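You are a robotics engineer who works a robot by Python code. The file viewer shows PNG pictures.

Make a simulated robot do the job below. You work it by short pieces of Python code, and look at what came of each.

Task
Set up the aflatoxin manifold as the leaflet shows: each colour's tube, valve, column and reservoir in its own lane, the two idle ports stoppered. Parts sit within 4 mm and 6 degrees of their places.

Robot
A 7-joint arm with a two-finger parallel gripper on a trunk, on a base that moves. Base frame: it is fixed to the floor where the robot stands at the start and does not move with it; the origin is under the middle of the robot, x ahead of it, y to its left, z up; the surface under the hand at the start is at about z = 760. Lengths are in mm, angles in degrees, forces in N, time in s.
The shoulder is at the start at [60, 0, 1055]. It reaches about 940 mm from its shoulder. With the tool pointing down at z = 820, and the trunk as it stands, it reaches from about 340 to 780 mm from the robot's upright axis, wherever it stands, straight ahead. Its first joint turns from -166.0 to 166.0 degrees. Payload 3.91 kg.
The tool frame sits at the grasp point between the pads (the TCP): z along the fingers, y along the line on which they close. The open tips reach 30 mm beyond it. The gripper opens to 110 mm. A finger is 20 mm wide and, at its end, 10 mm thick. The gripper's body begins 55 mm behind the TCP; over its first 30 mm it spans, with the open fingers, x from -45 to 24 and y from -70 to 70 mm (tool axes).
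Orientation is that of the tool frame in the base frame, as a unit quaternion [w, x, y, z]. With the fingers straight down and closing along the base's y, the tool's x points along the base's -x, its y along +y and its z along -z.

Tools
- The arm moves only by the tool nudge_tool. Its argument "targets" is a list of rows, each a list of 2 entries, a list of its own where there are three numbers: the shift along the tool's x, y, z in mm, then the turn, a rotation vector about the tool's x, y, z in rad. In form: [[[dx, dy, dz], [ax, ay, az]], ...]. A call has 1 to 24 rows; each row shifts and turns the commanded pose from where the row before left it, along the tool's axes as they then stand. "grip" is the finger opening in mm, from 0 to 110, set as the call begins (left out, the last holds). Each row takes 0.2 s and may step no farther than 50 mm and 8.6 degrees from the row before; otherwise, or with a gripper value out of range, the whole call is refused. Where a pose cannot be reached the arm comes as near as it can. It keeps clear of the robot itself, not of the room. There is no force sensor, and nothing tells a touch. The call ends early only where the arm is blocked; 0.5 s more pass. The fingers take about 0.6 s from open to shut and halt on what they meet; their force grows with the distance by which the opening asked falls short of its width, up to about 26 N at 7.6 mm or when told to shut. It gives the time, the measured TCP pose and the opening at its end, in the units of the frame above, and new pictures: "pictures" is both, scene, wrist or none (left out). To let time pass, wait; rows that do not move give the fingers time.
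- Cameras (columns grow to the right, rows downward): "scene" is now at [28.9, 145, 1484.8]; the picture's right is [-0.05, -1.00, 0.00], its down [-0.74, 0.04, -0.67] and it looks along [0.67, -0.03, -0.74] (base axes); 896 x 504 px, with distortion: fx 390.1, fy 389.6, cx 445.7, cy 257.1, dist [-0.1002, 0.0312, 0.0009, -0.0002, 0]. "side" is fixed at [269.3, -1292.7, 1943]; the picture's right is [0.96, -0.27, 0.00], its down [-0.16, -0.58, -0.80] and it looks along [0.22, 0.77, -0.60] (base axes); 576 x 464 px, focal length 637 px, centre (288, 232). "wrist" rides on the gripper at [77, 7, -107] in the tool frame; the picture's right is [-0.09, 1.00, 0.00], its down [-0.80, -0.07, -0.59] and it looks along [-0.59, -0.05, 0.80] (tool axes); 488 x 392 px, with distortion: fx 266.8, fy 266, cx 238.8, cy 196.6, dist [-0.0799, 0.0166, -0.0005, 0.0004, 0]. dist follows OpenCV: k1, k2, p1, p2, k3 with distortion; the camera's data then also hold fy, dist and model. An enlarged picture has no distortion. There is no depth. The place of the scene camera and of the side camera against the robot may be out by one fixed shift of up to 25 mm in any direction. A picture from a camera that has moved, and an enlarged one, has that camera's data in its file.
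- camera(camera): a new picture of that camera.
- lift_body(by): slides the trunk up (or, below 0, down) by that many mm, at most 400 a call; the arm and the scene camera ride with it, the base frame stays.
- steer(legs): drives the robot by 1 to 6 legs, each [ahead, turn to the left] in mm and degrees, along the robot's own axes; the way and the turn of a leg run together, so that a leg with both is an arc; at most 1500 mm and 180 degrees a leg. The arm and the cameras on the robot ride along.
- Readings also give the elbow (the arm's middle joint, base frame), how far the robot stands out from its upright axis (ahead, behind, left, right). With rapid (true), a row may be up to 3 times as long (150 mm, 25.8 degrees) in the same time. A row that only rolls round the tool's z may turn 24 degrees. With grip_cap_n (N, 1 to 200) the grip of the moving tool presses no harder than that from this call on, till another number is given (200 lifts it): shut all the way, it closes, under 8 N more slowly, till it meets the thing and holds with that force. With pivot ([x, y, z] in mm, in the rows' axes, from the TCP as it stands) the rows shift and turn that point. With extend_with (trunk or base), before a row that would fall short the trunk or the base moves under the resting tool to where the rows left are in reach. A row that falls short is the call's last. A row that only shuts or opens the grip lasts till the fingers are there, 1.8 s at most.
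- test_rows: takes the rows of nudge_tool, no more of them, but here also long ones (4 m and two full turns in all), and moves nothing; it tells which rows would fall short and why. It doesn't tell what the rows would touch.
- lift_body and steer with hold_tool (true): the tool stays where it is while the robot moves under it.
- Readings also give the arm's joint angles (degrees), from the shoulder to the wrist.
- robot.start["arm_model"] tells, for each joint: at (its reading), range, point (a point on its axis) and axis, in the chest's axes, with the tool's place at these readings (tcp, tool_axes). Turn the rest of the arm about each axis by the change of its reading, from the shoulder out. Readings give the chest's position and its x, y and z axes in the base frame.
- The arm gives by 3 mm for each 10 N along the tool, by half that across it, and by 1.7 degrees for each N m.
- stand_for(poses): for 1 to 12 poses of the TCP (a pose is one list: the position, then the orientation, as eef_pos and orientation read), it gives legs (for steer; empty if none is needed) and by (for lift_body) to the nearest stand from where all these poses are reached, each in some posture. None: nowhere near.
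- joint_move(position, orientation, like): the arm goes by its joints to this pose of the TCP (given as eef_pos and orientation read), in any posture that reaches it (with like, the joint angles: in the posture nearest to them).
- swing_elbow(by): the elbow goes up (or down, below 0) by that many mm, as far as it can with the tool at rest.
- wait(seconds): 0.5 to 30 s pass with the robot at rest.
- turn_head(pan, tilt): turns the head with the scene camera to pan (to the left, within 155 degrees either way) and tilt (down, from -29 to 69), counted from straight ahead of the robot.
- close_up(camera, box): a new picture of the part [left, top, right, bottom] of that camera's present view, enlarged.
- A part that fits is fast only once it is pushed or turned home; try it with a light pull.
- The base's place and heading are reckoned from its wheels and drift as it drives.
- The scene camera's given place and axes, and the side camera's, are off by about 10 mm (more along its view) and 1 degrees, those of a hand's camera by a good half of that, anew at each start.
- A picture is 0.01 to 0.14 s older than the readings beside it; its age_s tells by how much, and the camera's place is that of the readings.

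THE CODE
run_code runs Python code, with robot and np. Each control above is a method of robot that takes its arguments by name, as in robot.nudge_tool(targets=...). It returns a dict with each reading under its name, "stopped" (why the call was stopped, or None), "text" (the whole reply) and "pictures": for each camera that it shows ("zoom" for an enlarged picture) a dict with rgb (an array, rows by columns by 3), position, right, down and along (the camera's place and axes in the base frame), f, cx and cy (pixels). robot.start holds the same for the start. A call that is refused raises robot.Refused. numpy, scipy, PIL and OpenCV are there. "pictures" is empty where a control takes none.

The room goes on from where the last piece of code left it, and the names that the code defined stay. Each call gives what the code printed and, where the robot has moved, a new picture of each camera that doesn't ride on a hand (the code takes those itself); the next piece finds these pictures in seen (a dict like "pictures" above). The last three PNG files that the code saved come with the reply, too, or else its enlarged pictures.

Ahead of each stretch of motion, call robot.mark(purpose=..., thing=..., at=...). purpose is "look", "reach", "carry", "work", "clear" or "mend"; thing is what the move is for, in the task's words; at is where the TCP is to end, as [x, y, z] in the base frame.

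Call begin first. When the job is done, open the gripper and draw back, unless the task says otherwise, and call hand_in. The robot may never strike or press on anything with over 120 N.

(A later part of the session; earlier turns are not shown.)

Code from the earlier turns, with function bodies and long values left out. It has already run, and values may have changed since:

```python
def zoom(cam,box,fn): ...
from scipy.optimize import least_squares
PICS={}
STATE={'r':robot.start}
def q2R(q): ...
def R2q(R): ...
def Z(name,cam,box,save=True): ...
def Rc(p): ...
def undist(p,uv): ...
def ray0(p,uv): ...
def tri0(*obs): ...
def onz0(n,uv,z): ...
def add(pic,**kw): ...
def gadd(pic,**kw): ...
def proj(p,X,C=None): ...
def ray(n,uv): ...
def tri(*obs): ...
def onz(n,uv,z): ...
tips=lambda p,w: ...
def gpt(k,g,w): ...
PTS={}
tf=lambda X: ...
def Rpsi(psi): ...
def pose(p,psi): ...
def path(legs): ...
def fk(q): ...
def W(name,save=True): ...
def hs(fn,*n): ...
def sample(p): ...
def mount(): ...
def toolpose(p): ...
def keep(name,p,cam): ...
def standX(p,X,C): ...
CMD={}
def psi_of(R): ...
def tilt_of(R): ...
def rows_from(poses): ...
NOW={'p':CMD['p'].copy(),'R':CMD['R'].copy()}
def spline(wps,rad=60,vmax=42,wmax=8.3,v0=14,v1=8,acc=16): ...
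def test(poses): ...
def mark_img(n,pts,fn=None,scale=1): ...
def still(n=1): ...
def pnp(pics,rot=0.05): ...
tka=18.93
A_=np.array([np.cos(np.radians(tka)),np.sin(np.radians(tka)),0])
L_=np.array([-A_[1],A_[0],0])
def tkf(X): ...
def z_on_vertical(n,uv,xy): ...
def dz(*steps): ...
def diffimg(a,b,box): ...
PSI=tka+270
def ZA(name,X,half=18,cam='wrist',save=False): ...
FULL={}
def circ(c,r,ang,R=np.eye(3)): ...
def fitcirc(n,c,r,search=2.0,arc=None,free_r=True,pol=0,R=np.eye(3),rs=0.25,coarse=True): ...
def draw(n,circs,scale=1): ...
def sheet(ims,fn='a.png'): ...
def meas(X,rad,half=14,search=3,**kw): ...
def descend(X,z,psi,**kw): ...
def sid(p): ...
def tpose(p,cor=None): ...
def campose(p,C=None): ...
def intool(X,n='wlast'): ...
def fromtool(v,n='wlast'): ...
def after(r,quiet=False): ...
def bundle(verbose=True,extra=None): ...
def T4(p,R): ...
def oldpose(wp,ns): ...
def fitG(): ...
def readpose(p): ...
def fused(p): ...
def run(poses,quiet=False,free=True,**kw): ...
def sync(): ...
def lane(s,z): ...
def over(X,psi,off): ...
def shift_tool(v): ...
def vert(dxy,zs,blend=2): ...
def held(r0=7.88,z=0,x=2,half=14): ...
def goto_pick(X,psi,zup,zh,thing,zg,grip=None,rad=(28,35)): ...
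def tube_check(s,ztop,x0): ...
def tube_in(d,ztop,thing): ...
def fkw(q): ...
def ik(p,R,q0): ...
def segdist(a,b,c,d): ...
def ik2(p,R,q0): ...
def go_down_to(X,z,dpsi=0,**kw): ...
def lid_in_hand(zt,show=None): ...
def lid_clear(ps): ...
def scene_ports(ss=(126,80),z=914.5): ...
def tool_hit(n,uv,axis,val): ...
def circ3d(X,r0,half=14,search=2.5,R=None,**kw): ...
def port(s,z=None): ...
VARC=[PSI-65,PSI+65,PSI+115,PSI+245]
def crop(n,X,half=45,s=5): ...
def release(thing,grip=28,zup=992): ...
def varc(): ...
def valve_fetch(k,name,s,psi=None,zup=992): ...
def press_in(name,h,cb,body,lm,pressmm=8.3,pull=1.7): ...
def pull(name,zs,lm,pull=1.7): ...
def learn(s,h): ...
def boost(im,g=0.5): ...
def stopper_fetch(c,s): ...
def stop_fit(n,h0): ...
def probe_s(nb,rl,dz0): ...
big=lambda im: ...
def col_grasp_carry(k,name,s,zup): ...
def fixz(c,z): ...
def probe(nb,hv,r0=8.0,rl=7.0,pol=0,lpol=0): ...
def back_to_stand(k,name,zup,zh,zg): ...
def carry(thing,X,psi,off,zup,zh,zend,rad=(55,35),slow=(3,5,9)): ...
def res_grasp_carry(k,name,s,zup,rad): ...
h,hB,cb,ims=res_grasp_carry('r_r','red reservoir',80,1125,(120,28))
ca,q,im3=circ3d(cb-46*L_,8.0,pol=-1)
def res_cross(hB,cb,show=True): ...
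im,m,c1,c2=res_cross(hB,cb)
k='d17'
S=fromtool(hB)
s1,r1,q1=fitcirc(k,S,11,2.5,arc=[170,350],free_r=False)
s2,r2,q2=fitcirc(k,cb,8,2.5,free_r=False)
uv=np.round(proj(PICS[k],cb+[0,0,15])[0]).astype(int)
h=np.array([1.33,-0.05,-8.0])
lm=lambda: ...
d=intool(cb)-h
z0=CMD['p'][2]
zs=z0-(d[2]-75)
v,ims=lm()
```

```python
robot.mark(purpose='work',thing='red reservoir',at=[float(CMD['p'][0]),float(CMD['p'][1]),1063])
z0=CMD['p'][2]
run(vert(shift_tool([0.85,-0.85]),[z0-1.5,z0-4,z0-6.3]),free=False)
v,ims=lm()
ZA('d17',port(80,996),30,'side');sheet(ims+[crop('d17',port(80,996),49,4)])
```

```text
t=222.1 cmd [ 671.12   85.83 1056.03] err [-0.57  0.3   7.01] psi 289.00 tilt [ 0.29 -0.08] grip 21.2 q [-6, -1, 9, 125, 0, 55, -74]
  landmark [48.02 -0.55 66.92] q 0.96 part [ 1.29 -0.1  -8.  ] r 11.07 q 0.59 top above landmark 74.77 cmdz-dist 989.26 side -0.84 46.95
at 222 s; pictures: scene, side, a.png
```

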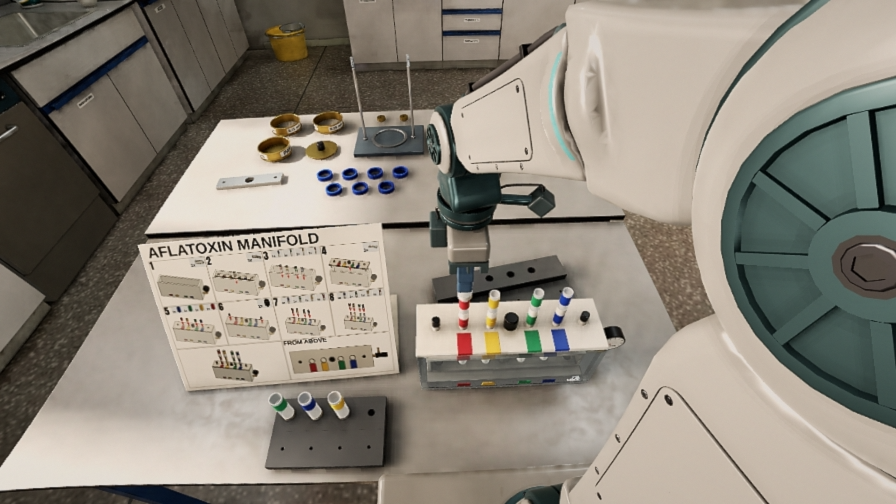

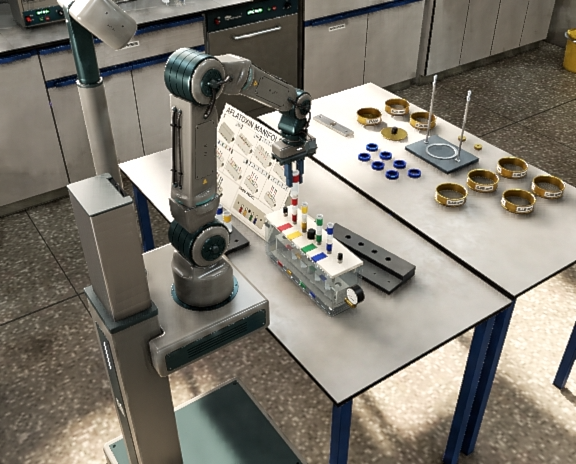

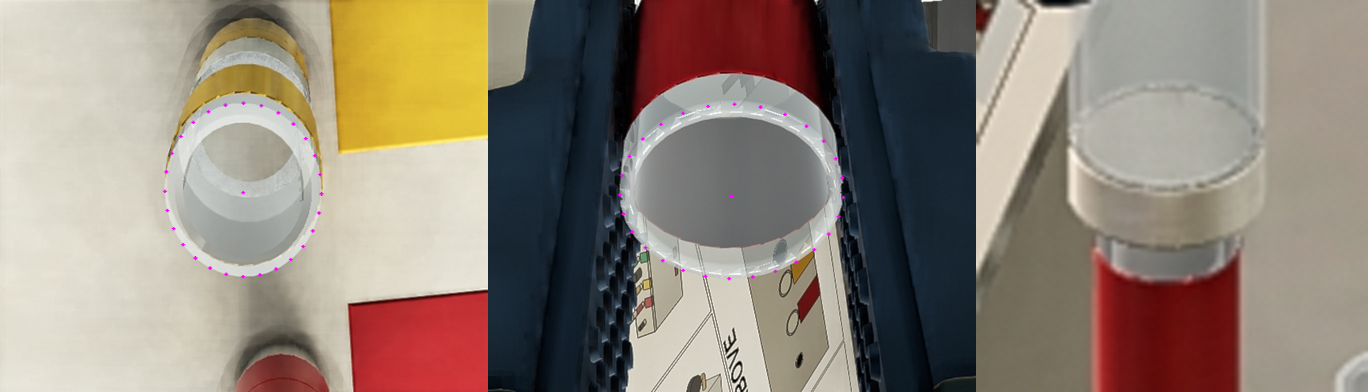

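```python
v,ims=pull('red reservoir',1063.4,lm,1.8)
ZA('d17',port(80,996),30,'side');sheet(ims+[crop('d17',port(80,996),49,4)])
```

```text
t=223.0 cmd [ 671.12   85.83 1065.2 ] err [-0.4   0.14 -0.93] psi 289.06 tilt [-0.04  0.01] grip 21.2 q [-6, -1, 9, 125, 0, 56, -74]
  landmark [48.37 -0.62 67.14] q 0.96 part [ 1.28 -0.11 -8.  ] r 11.06 q 0.56 top above landmark 75.16 cmdz-dist 998.04 side -0.58 47.05
at 223 s; pictures: scene, side, a.png
```

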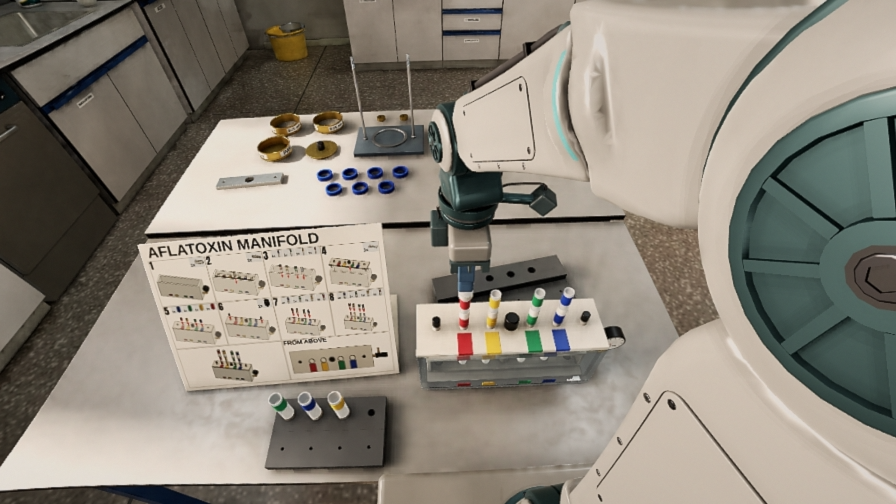

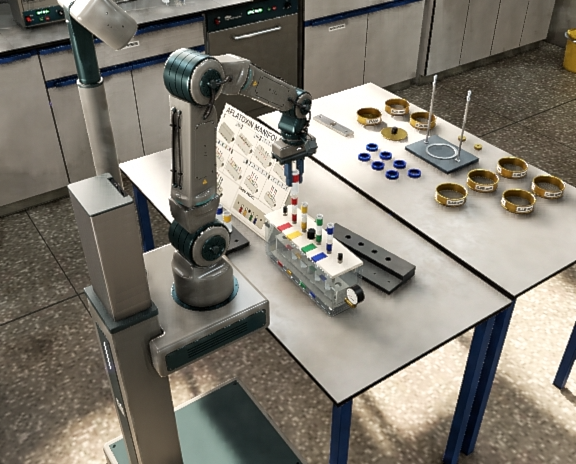

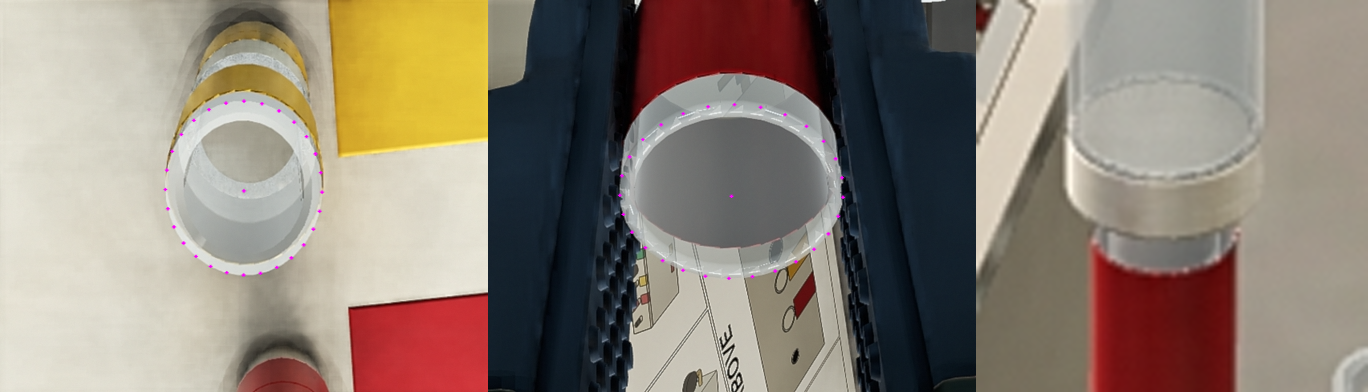

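```python
run(dz(-2.2),free=False)
def release(thing,grip=28,zup=992,d=0.0):
    robot.mark(purpose='clear',thing=thing,at=[float(CMD['p'][0]),float(CMD['p'][1]),float(zup)])
    return run(dz(d),grip=grip,free=False)
release('red reservoir',grip=35,zup=1130)
c_,q,_=circ3d(fromtool(h),11.0,half=19,pol=-1);c2_,q2,_=circ3d(ca,8.0,pol=-1);print('released',tkf(c_)-tkf(c2_),q,q2)
back_to_stand('r_y','yellow reservoir',1132,897,843)
h,hB,cb,ims=res_grasp_carry('r_y','yellow reservoir',34,1165,(170,35))
ca,q,im3=circ3d(cb-68*L_,8.0,pol=-1);print('neighbour',tkf(ca),q,tkf(cb)-tkf(ca))
hB2=intool(fixz(fromtool(hB),fromtool([0,0,h[2]+75.3])[2]));print(hB2)
im,m,c1,c2=res_cross(hB2,cb)
sheet([ims[1],im3,im],'a.png')
```

```text
t=223.4 cmd [ 671.12   85.83 1063.  ] err [-1.13 -0.06  0.18] psi 289.01 tilt [-0.06 -0.03] grip 21.2 q [-6, -1, 9, 125, 0, 55, -74]
t=224.0 cmd [ 671.12   85.83 1063.  ] err [-0.51 -0.21  1.02] psi 288.98 tilt [0.09 0.04] grip 35.2 q [-6, -1, 9, 125, 0, 56, -74]
released [-0.34 46.9  74.75] 0.5 0.9666666666666667
t=227.2 cmd [509.06 258.22 897.  ] err [ 1.7   0.   -0.14] psi 288.97 tilt [-0.04  0.  ] grip 35.2 q [-32, 25, 23, 128, -19, 30, -19]
seen [-0.58  1.45  0.72] 0.7888888888888889
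t=228.6 cmd [508.09 258.77 843.86] err [ 1.17  0.42 -0.23] psi 288.96 tilt [-0.   -0.02] grip 35.2 q [-37, 32, 18, 128, -24, 23, -14]
before [ 0.57  0.16 -8.15] 0.7222222222222222
t=229.1 cmd [508.09 258.77 843.86] err [ 1.19  0.5  -0.35] psi 288.96 tilt [ 0.01 -0.04] grip 21.5 q [-37, 32, 18, 128, -24, 23, -14]
held [-0.09 -0.08 -8.07] 0.6363636363636364 by height -7.7331089707826095
20 40
t=233.5 cmd [ 686.81   39.98 1088.  ] err [-0.2  -0.46 -1.49] psi 288.94 tilt [-0.02 -0.05] grip 21.5 q [-3, -4, 4, 124, 0, 59, -83]
held [ 0.64  0.01 -8.83] 0.6212121212121212
column [  0.71  36.15 997.36] 0.9210526315789473 [-0.3  -0.33 89.82]
shoulder [ 1.04 -0.28 65.17] 0.6060606060606061
neighbour [  1.   -31.71 996.58] 0.9 [-0.29 67.85  0.78]
[ 0.45 -0.32 66.47]
scene: column-shoulder (depth,left) [ -0.81   1.44 -23.35] 0.7674418604651163 0.5813953488372093  wrist: [ -0.01   0.73 -23.35]
at 234 s; pictures: scene, side, a.png
```

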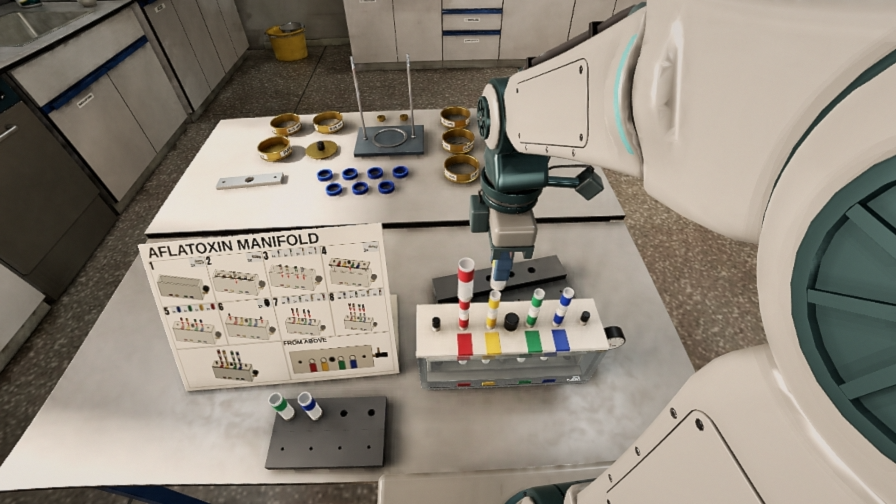

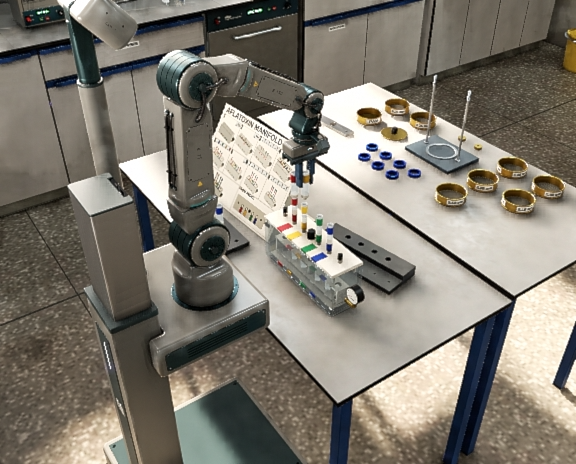

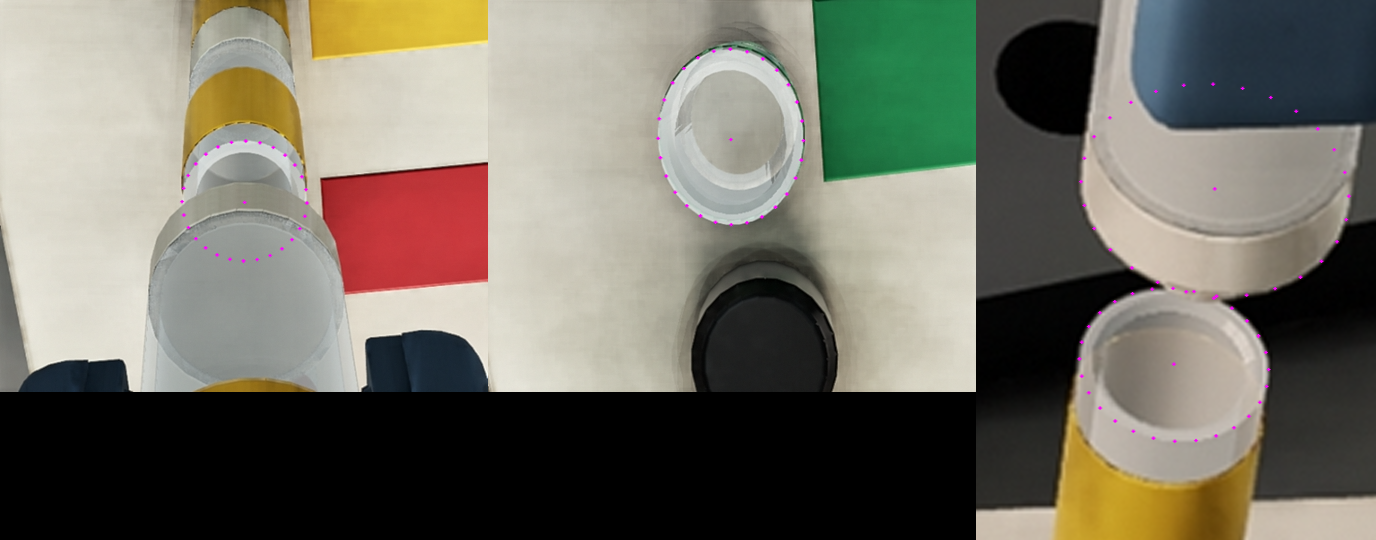

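```python
def res_solve(hB2,cb,c1,c2):
    S=fromtool(hB2);ow=campose(PICS['wlast'])[0];os_=campose(FULL['scene'])[0]
    def at(o,c,z): return o+(c-o)*(z-o[2])/(c[2]-o[2])
    f=lambda z:((at(ow,cb,z[0])-S)-(at(os_,c2,z[0])-c1))[:2]
    s=least_squares(lambda z:np.r_[f(z)/0.25,(z-cb[2])/1.5],[cb[2]]);C=at(ow,cb,s.x[0])-0.5*np.r_[f(s.x),0]
    print('column',tkf(C),'misfit',f(s.x),'offset in tool',intool(C)-hB2);return C
def res_in(name,C,hB2,ca,rl=8.0,lpol=-1):
    rel=C-ca;d=intool(C)-hB2;z0=CMD['p'][2];zs=z0-d[2];assert np.linalg.norm(d[:2])<4
    run(vert(shift_tool(d),[z0-4,0.5*(z0-4+zs+12)-0.5,zs+12]))
    ca2,q,_=circ3d(ca,rl,pol=lpol,half=rl*1.75);d=intool(ca2+rel)-hB2;z0=CMD['p'][2];zs=z0-d[2];print('left over',d,q,zs);assert np.linalg.norm(d[:2])<2
    v0=lm()[0]
    run(vert(shift_tool(d*0.8),[z0-1,z0-3.5,z0-6.5,zs+2,zs-1.5,zs-4.5,zs-6.5,zs-7.5],blend=1),free=False)
    v,ims=lm();print('went down',v0-v,'of',d[2])
    return zs,v0-v-d[2],ims
C=res_solve(hB2,cb,c1,c2)
h=np.array([0.2,-0.05,-8.3])
zs,e,ims=res_in('yellow reservoir',C,hB2,ca)
ZA('d17',port(34,996),30,'side');sheet(ims+[crop('d17',port(34,996),49,4)])
```

```text
column [  0.73  36.64 996.21] misfit [ 0.02 -0.04] offset in tool [-1.24 -0.03 24.5 ]
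t=234.5 cmd [ 686.44   41.16 1075.5 ] err [-0.06  0.03 -0.51] psi 288.96 tilt [ 0.01 -0.11] grip 21.5 q [-3, -3, 4, 126, 0, 58, -82]
left over [-0.26  0.   13.74] 0.9666666666666667 1061.7681631360765
  landmark [68.53 -0.55 79.95] q 0.97 part [ 0.18 -0.03 -8.3 ] r 11.06 q 0.64 top above landmark 88.13 cmdz-dist 995.67 side -0.51 68.50
t=236.2 cmd [ 686.37   41.35 1054.27] err [ 0.33 -0.42  8.2 ] psi 288.92 tilt [-0.05 -0.04] grip 21.1 q [-3, -2, 4, 127, 0, 55, -82]
  landmark [68.88  0.14 66.24] q 0.91 part [ 0.14 -0.12 -8.3 ] r 11.07 q 0.55 top above landmark 74.51 cmdz-dist 988.06 side 0.35 68.77
went down 13.620806740013563 of 13.736695792647538
at 236 s; pictures: scene, side, a.png
```

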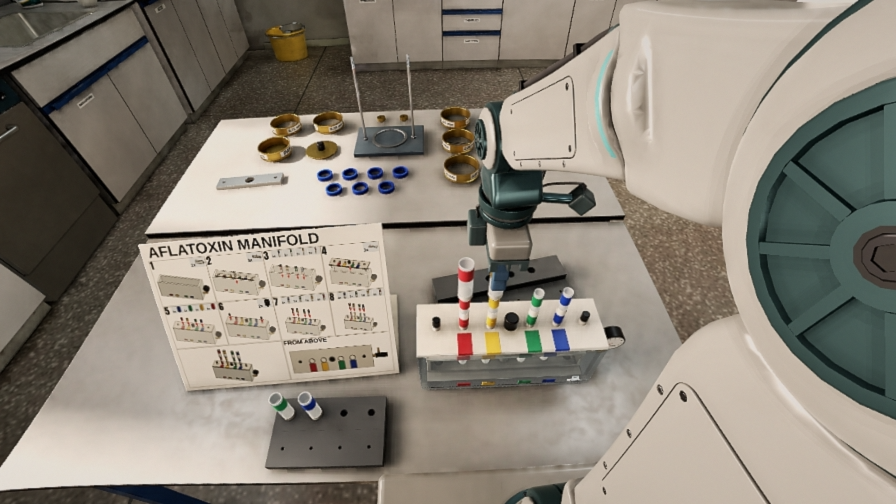

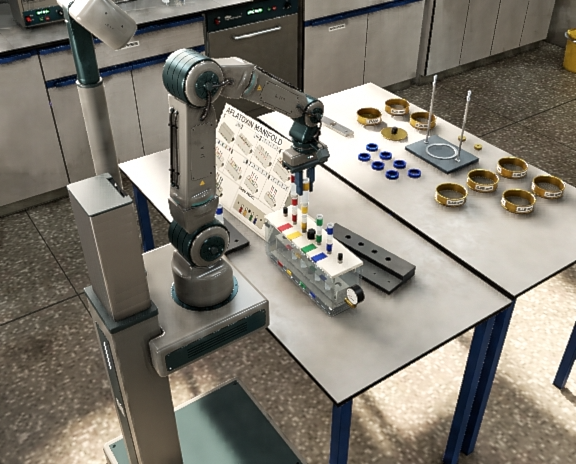

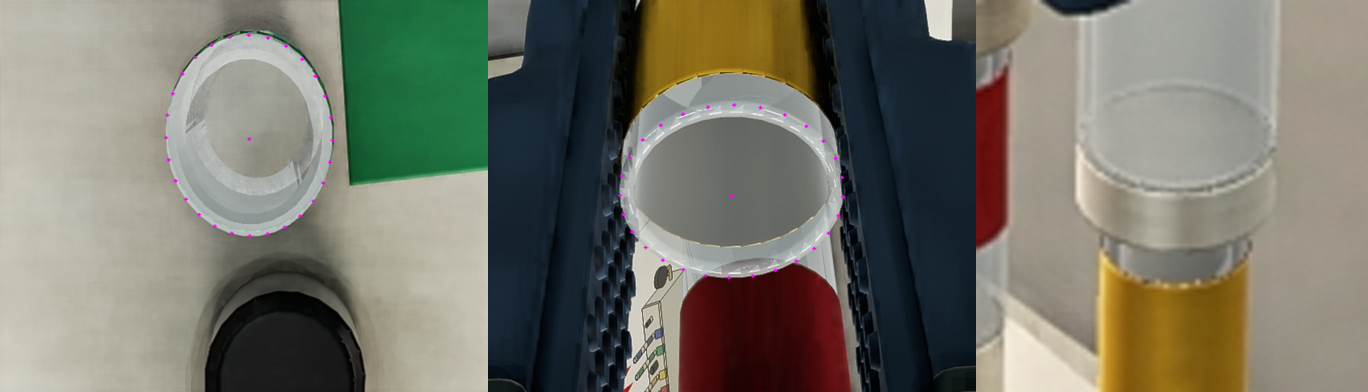

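```python
v,ims=pull('yellow reservoir',zs+0.1,lm,1.2)
ZA('d17',port(34,996),30,'side');sheet(ims+[crop('d17',port(34,996),49,4)])
```

```text
t=236.8 cmd [ 686.37   41.35 1063.07] err [ 0.19 -0.53 -0.5 ] psi 288.92 tilt [-0.1  -0.08] grip 21.1 q [-3, -2, 4, 127, 0, 55, -82]
  landmark [68.88  0.01 66.21] q 0.92 part [ 0.13 -0.12 -8.3 ] r 11.07 q 0.55 top above landmark 74.45 cmdz-dist 996.91 side 0.30 68.80
at 237 s; pictures: scene, side, a.png
```

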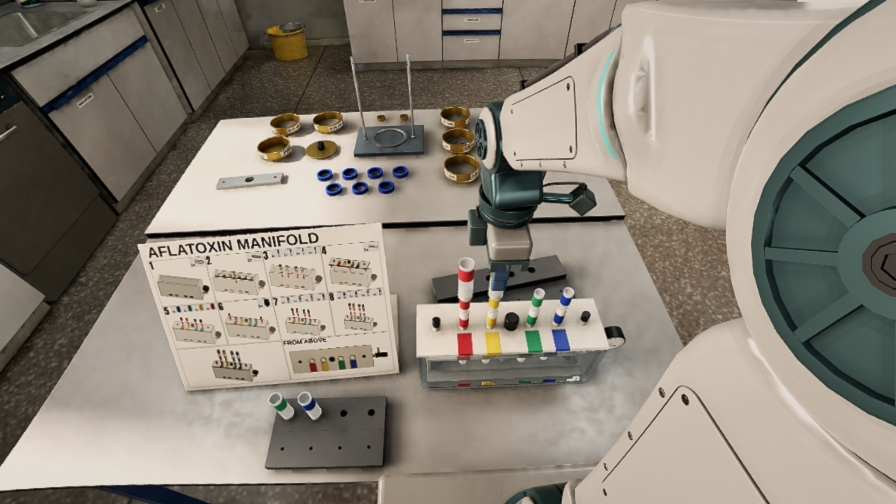

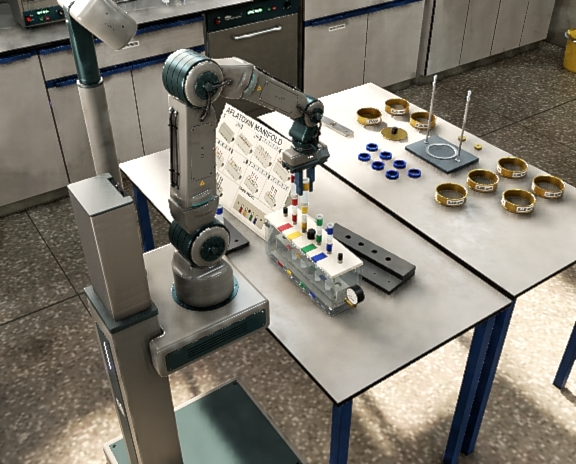

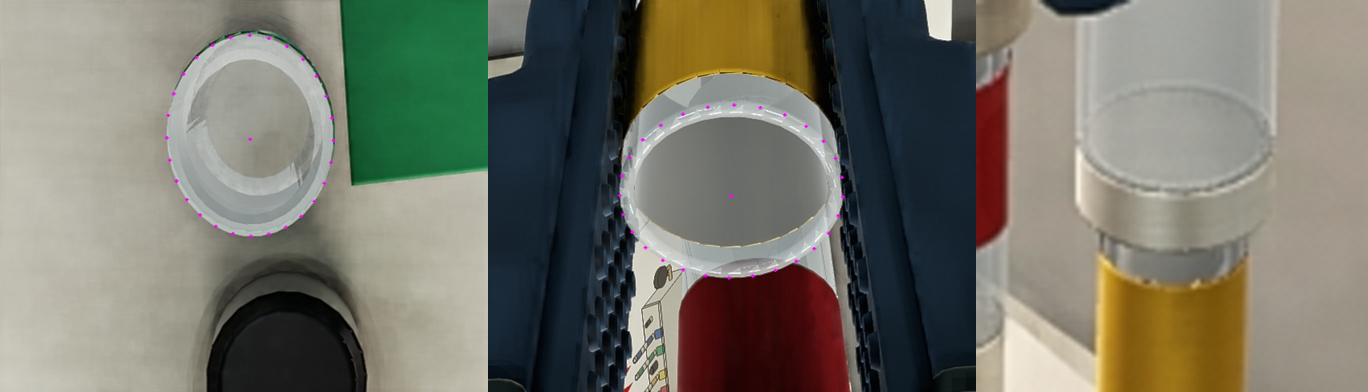

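```python
release('yellow reservoir',grip=35,zup=1130,d=-0.8)
back_to_stand('r_g','green reservoir',1134,897,843)
LC=[0.7,2.5]
h,hB,cb,ims=res_grasp_carry('r_g','green reservoir',-34,1168,(190,35))
ca,q,im3=circ3d(cb-46*L_,8.0,pol=-1);print('neighbour',tkf(ca),q,tkf(cb)-tkf(ca))
hB2=intool(fixz(fromtool(hB),fromtool([0,0,h[2]+75.3])[2]));print(hB2)
im,m,c1,c2=res_cross(hB2,cb)
C=res_solve(hB2,cb,c1,c2)
sheet([ims[1],im3,im],'a.png')
```

```text
t=237.5 cmd [ 686.37   41.35 1062.27] err [ 1.19 -0.4  -0.2 ] psi 288.96 tilt [-0.11 -0.09] grip 35.2 q [-3, -2, 4, 127, 0, 55, -82]
t=241.3 cmd [475.73 352.49 897.  ] err [1.49 0.13 0.53] psi 289.01 tilt [-0.1  -0.07] grip 35.2 q [-41, 34, 24, 112, -21, 39, -12]
seen [-1.27  2.04  0.3 ] 0.7333333333333333
t=242.8 cmd [474.21 353.46 843.3 ] err [0.9  0.09 0.14] psi 288.97 tilt [-0.07 -0.05] grip 35.2 q [-44, 40, 20, 112, -24, 32, -9]
before [ 0.47 -0.2  -8.94] 0.6888888888888889
t=243.3 cmd [474.21 353.46 843.3 ] err [ 0.8   0.32 -0.13] psi 288.97 tilt [-0.07 -0.06] grip 21.4 q [-44, 40, 20, 112, -24, 32, -9]
held [ 0.32 -0.17 -8.89] 0.696969696969697 by height -8.165263851710733
24 40
t=248.5 cmd [ 708.55  -23.7  1088.  ] err [ 0.14 -1.85  0.65] psi 288.96 tilt [-0.04 -0.09] grip 20.3 q [-1, -4, -5, 124, 0, 60, -94]
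held [ 0.19  0.24 -8.47] 0.4393939393939394
column [  0.66 -32.27 990.66] 1.0 [-0.01 -0.5  97.7 ]
shoulder [ 0.86 -0.06 65.53] 0.6666666666666666
neighbour [  0.92 -77.58 995.06] 0.8666666666666667 [-0.27 45.31 -4.4 ]
[ 0.27 -0.1  66.83]
scene: column-shoulder (depth,left) [ -1.53   2.36 -30.87] 0.627906976744186 0.9069767441860465  wrist: [  0.36   0.24 -30.87]
column [  0.74 -31.1  987.84] misfit [ 0.01 -0.16] offset in tool [-1.45 -0.49 33.69]
at 249 s; pictures: scene, side, a.png
```

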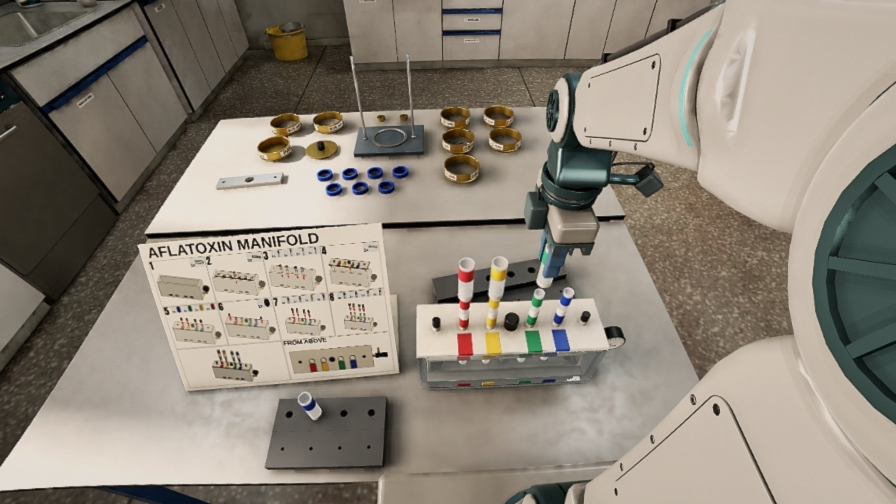

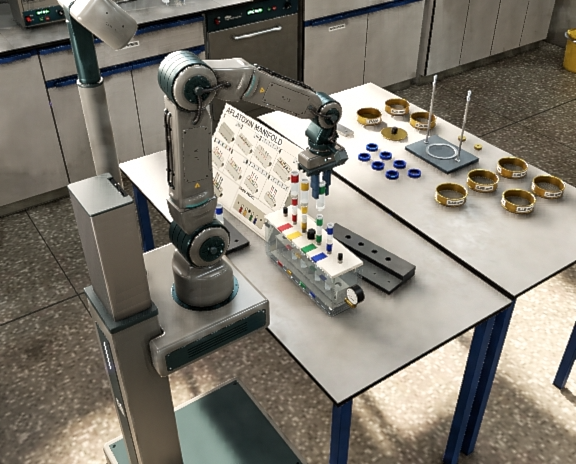

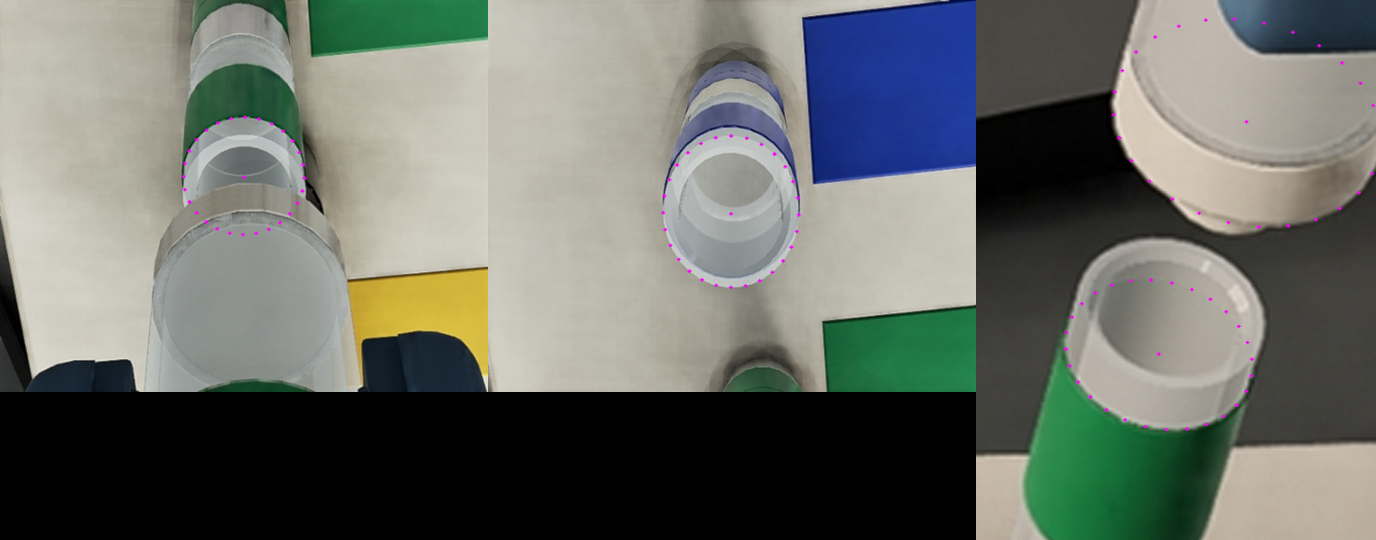

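```python
G_=np.array([C[0],C[1],ca[2]+0.1])
cb,q,im4=circ3d(G_,8.0,arc=[PSI-75,PSI+75],half=18,search=0.6,pol=-1);print(tkf(cb),q)
cb=fixz(cb,0.5*(cb[2]+G_[2]))
c2,r2,q2=fitcirc(m,G_,8,1.2,free_r=False,pol=-1);print(tkf(c2),q2)
C=res_solve(hB2,cb,c1,c2)
uv=np.round(proj(PICS[m],cb+[0,0,12])[0]).astype(int)
sheet([im4,draw(m,[(c1,11),(c2,8)],3)[3*uv[1]-200:3*uv[1]+270,3*uv[0]-200:3*uv[0]+200]])
```

```text
[  0.72 -32.06 996.38] 0.8421052631578947
[  1.68 -33.14 995.16] 0.6777777777777778
column [  0.79 -31.04 993.94] misfit [ 0.01 -0.09] offset in tool [-1.51 -0.53 27.59]
at 249 s; pictures: a.png
```

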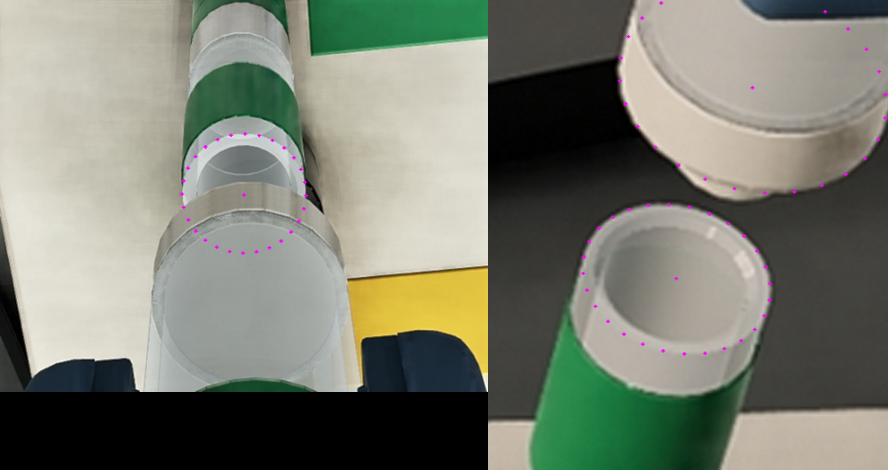

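```python
C=fixz(C,994.7);print(tkf(C)-tkf(ca))
h=np.array([0.3,-0.05,-8.6])
zs,e,ims=res_in('green reservoir',C,hB2,ca)
if -1.3<e<1.3 and STATE['r']['stopped'] is None:
    v,ims=pull('green reservoir',zs-e,lm,1.2)
ZA('d17',port(-34,996),30,'side');sheet(ims+[crop('d17',port(-34,996),49,4)])
```

```text
[-0.16 46.23 -0.36]
t=249.6 cmd [ 708.64  -22.4  1073.17] err [-0.57 -0.74  0.26] psi 288.96 tilt [-0.04  0.02] grip 20.3 q [-1, -3, -5, 126, 0, 57, -93]
left over [ 0.58 -0.26 11.95] 0.8555555555555555 1061.2257553080756
  landmark [47.08 -0.5  78.38] q 0.87 part [ 0.3   0.24 -8.6 ] r 10.99 q 0.42 top above landmark 87.01 cmdz-dist 994.77 side -0.71 46.73
t=251.5 cmd [ 708.99  -22.77 1053.73] err [ 0.71 -1.13  8.05] psi 288.94 tilt [-0.06  0.04] grip 20.3 q [-1, -2, -5, 127, 0, 55, -94]
  landmark [46.58  0.1  65.68] q 0.88 part [ 0.31  0.14 -8.6 ] r 10.94 q 0.36 top above landmark 74.32 cmdz-dist 988.01 side 0.01 46.20
went down 12.685445668937177 of 11.947488525086825
t=252.1 cmd [ 708.99  -22.77 1061.69] err [ 0.6  -0.87  0.12] psi 288.91 tilt [-0.08 -0.09] grip 20.3 q [-1, -2, -5, 127, 0, 55, -94]
  landmark [46.65  0.36 65.86] q 0.88 part [ 0.3   0.17 -8.6 ] r 10.95 q 0.36 top above landmark 74.42 cmdz-dist 995.87 side 0.35 46.42
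at 252 s; pictures: scene, side, a.png
```

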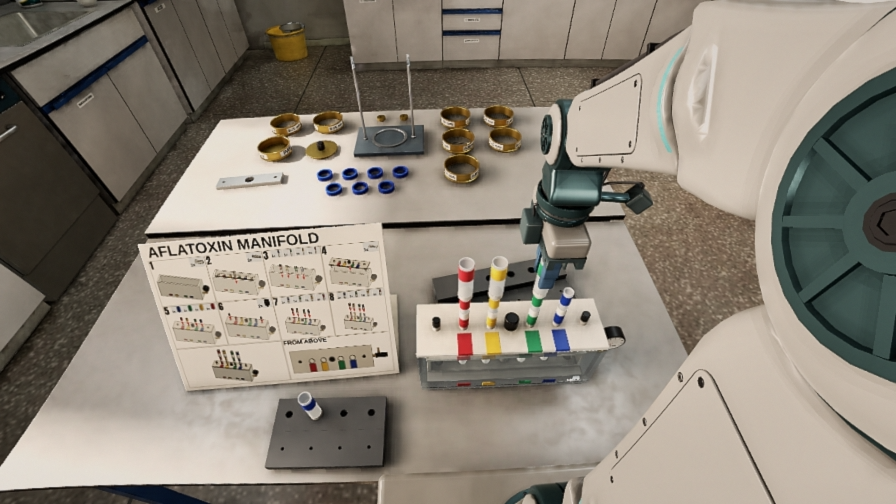

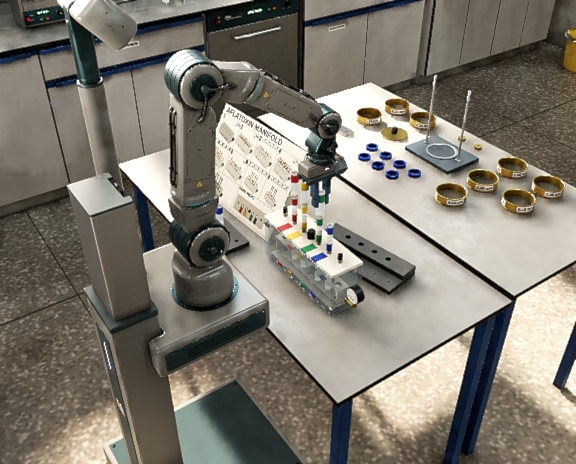

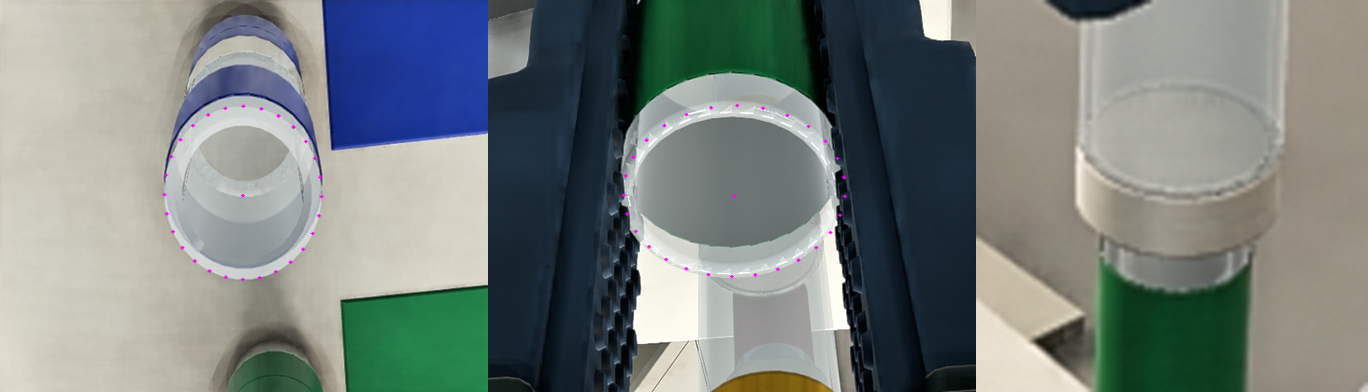

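```python
release('green reservoir',grip=35,zup=1130,d=-0.8)
back_to_stand('r_b','blue reservoir',1136,897,843)
LC=[0.9,2.8]
h,hB,cb,ims=res_grasp_carry('r_b','blue reservoir',-80,1168,(190,30))
ca,q,im3=circ3d(port(-126,928.4),7.0);print('stopper',tkf(ca),q,tkf(cb)-tkf(ca))
if abs(cb[2]-ca[2]-67.5)>2.5:
    cb,q,ims[1]=circ3d(ca+46.1*L_+[0,0,67.5],8.0,arc=[PSI-75,PSI+75],half=18,search=0.9,pol=-1);print('refit',tkf(cb),q)
hB2=intool(fixz(fromtool(hB),fromtool([0,0,h[2]+75.])[2]));print(hB2)
im,m,c1,c2=res_cross(hB2,cb)
C=res_solve(hB2,cb,c1,c2);print(tkf(C)-tkf(ca))
sheet([ims[1],im3,im],'a.png')
```

```text
t=252.7 cmd [ 708.99  -22.77 1060.89] err [ 0.54 -1.78  0.87] psi 288.91 tilt [-0.09 -0.09] grip 35.4 q [-1, -2, -5, 127, 0, 55, -94]
t=256.8 cmd [492.41 305.38 897.  ] err [1.21 0.68 1.48] psi 288.90 tilt [-0.21 -0.06] grip 35.4 q [-37, 29, 23, 120, -19, 35, -16]
seen [-0.46  2.74 -0.03] 0.7666666666666667
t=258.1 cmd [491.88 306.65 842.6 ] err [ 2.53 -0.65 -1.02] psi 288.92 tilt [-0.1  -0.12] grip 35.4 q [-41, 36, 18, 120, -23, 27, -12]
before [-1.3   1.53 -9.59] 0.7
t=258.7 cmd [491.88 306.65 842.6 ] err [ 1.62 -1.33  0.05] psi 288.96 tilt [-0.18 -0.05] grip 21.4 q [-41, 36, 18, 120, -23, 27, -12]
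held [-1.23 -0.09 -9.21] 0.696969696969697 by height -8.777985269049623
24 40
t=264.0 cmd [ 724.15  -68.31 1088.  ] err [ 0.18 -1.64  0.51] psi 288.99 tilt [-0.18 -0.11] grip 21.4 q [1, -3, -12, 123, -1, 60, -101]
held [-0.67 -0.08 -9.79] 0.48484848484848486
column [  0.47 -78.28 991.65] 1.0 [-1.12 -0.21 96.63]
shoulder [-0.34  0.   64.21] 0.5757575757575758
stopper [   0.71 -123.48  927.36] 1.0 [-0.24 45.21 64.3 ]
refit [  0.46 -77.97 997.16] 0.8947368421052632
[-0.81 -0.03 65.21]
scene: column-shoulder (depth,left) [ -0.7    1.42 -25.9 ] 0.46511627906976744 0.4186046511627907  wrist: [  0.06   0.6  -25.9 ]
column [  0.46 -77.56 996.14] misfit [0.04 0.02] offset in tool [-1.03 -0.16 26.92]
[-0.25 45.93 68.79]
at 264 s; pictures: scene, side, a.png
```

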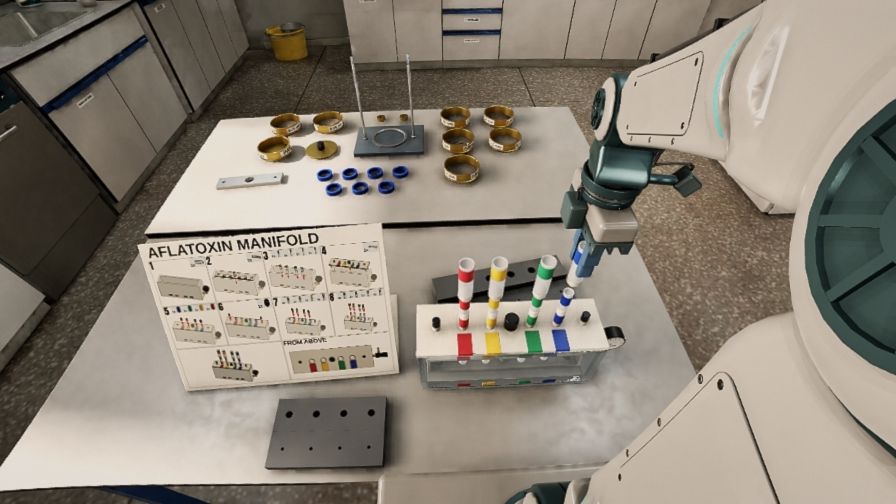

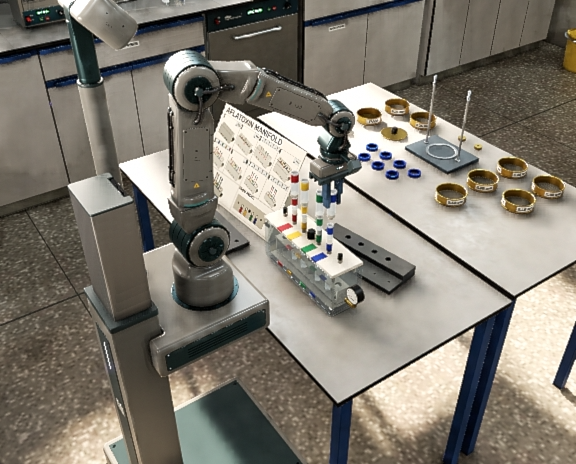

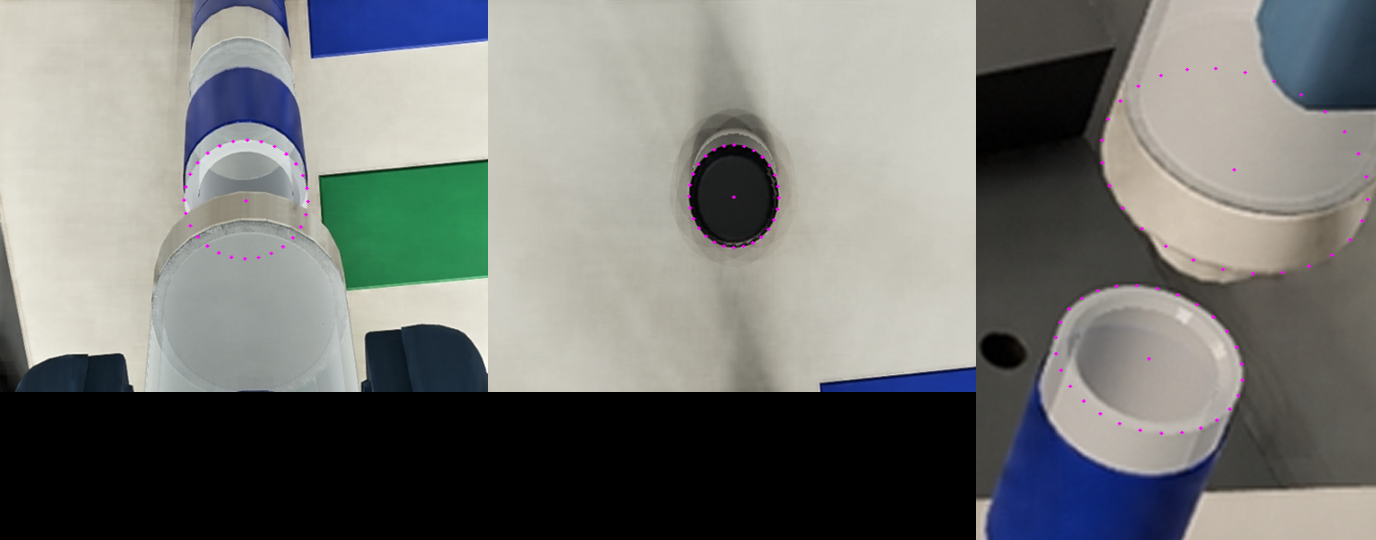

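```python
h=np.array([-1.0,-0.07,-9.3])
lm=lambda:probe(ca,h,11.0,7.0,pol=-1,lpol=0)
zs,e,ims=res_in('blue reservoir',C,hB2,ca,rl=7.0,lpol=0)
if -1.3<e<1.3:
    v,ims=pull('blue reservoir',zs-e,lm,1.1)
ZA('d17',port(-80,996),30,'side');sheet(ims+[crop('d17',port(-80,996),49,4)])
```

```text
t=264.9 cmd [ 723.96  -67.28 1073.08] err [ 0.61 -1.14 -1.41] psi 288.99 tilt [-0.18 -0.08] grip 21.4 q [1, -2, -12, 125, -1, 57, -101]
left over [ 0.02  0.49 12.78] 1.0 1060.2916541921766
  landmark [ 45.12   0.03 146.82] q 1.00 part [-1.1  -0.12 -9.3 ] r 11.07 q 0.55 top above landmark 156.11 cmdz-dist 926.27 side 0.63 46.25
t=266.7 cmd [ 723.59  -67.42 1052.79] err [ 1.02 -0.97  8.15] psi 288.89 tilt [-0.    0.01] grip 21.4 q [1, -1, -12, 126, 0, 55, -102]
  landmark [ 45.06  -0.01 133.39] q 1.00 part [-1.1  -0.11 -9.3 ] r 11.07 q 0.47 top above landmark 142.70 cmdz-dist 919.40 side 0.13 46.12
went down 13.414029029688777 of 12.784618803400491
t=267.4 cmd [ 723.59  -67.42 1060.76] err [ 1.01 -1.02  0.18] psi 288.88 tilt [-0.05  0.  ] grip 21.4 q [1, -1, -12, 126, 0, 55, -102]
  landmark [ 45.07  -0.3  133.54] q 1.00 part [-1.11 -0.14 -9.3 ] r 11.06 q 0.50 top above landmark 142.85 cmdz-dist 927.21 side 0.01 46.12
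at 267 s; pictures: scene, side, a.png
```

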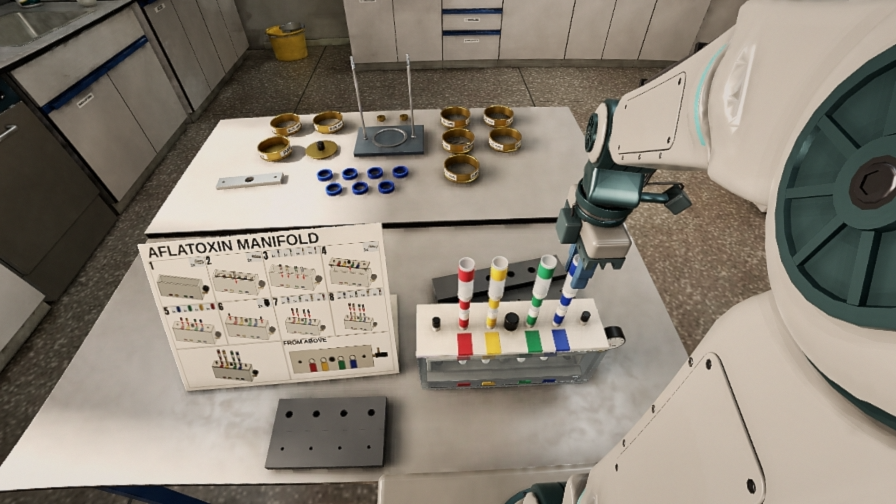

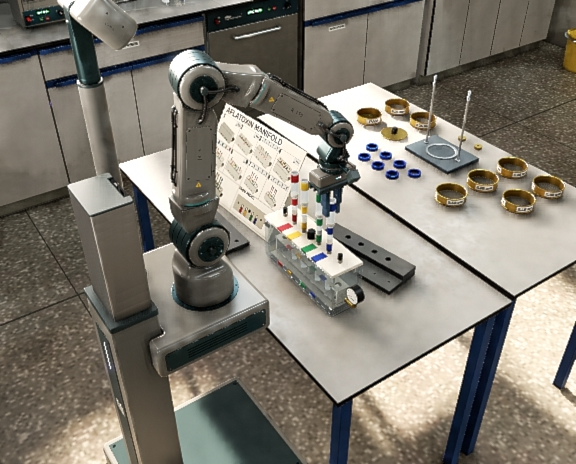

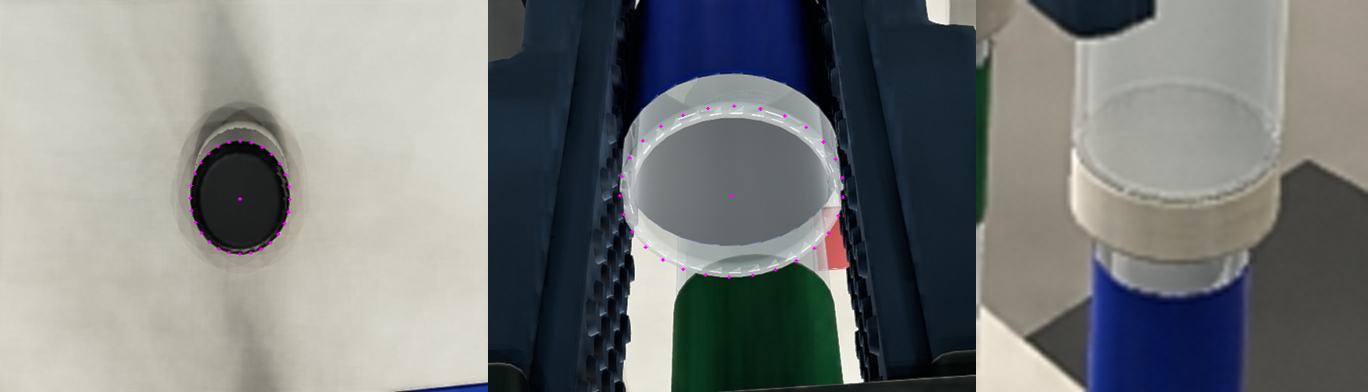

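```python
end=lane(-190,1195)-30*A_
robot.mark(purpose='clear',thing='blue reservoir',at=[float(v) for v in end])
run(dz(-0.6),grip=70,free=False)
p0=CMD['p'].copy()
ps=spline([((p0[0],p0[1],1165),PSI),(end,PSI)],rad=[45]);run(ps)
ZA('f1',lane(0,925),125,'scene',True);ZA('f2',lane(0,925),175,'side',True)
W('f3');
```

```text
t=268.2 cmd [ 723.59  -67.42 1060.16] err [ 1.25 -0.64 -0.28] psi 288.86 tilt [0.03 0.07] grip 69.5 q [1, -1, -12, 126, 0, 55, -102]
t=270.2 cmd [ 731.2  -183.84 1195.  ] err [ 0.6  -1.95 -0.47] psi 288.84 tilt [-0.08  0.08] grip 69.5 q [8, -6, -22, 108, -2, 78, -119]
at 270 s; pictures: scene, side, f1.png, f2.png, f3.png
```

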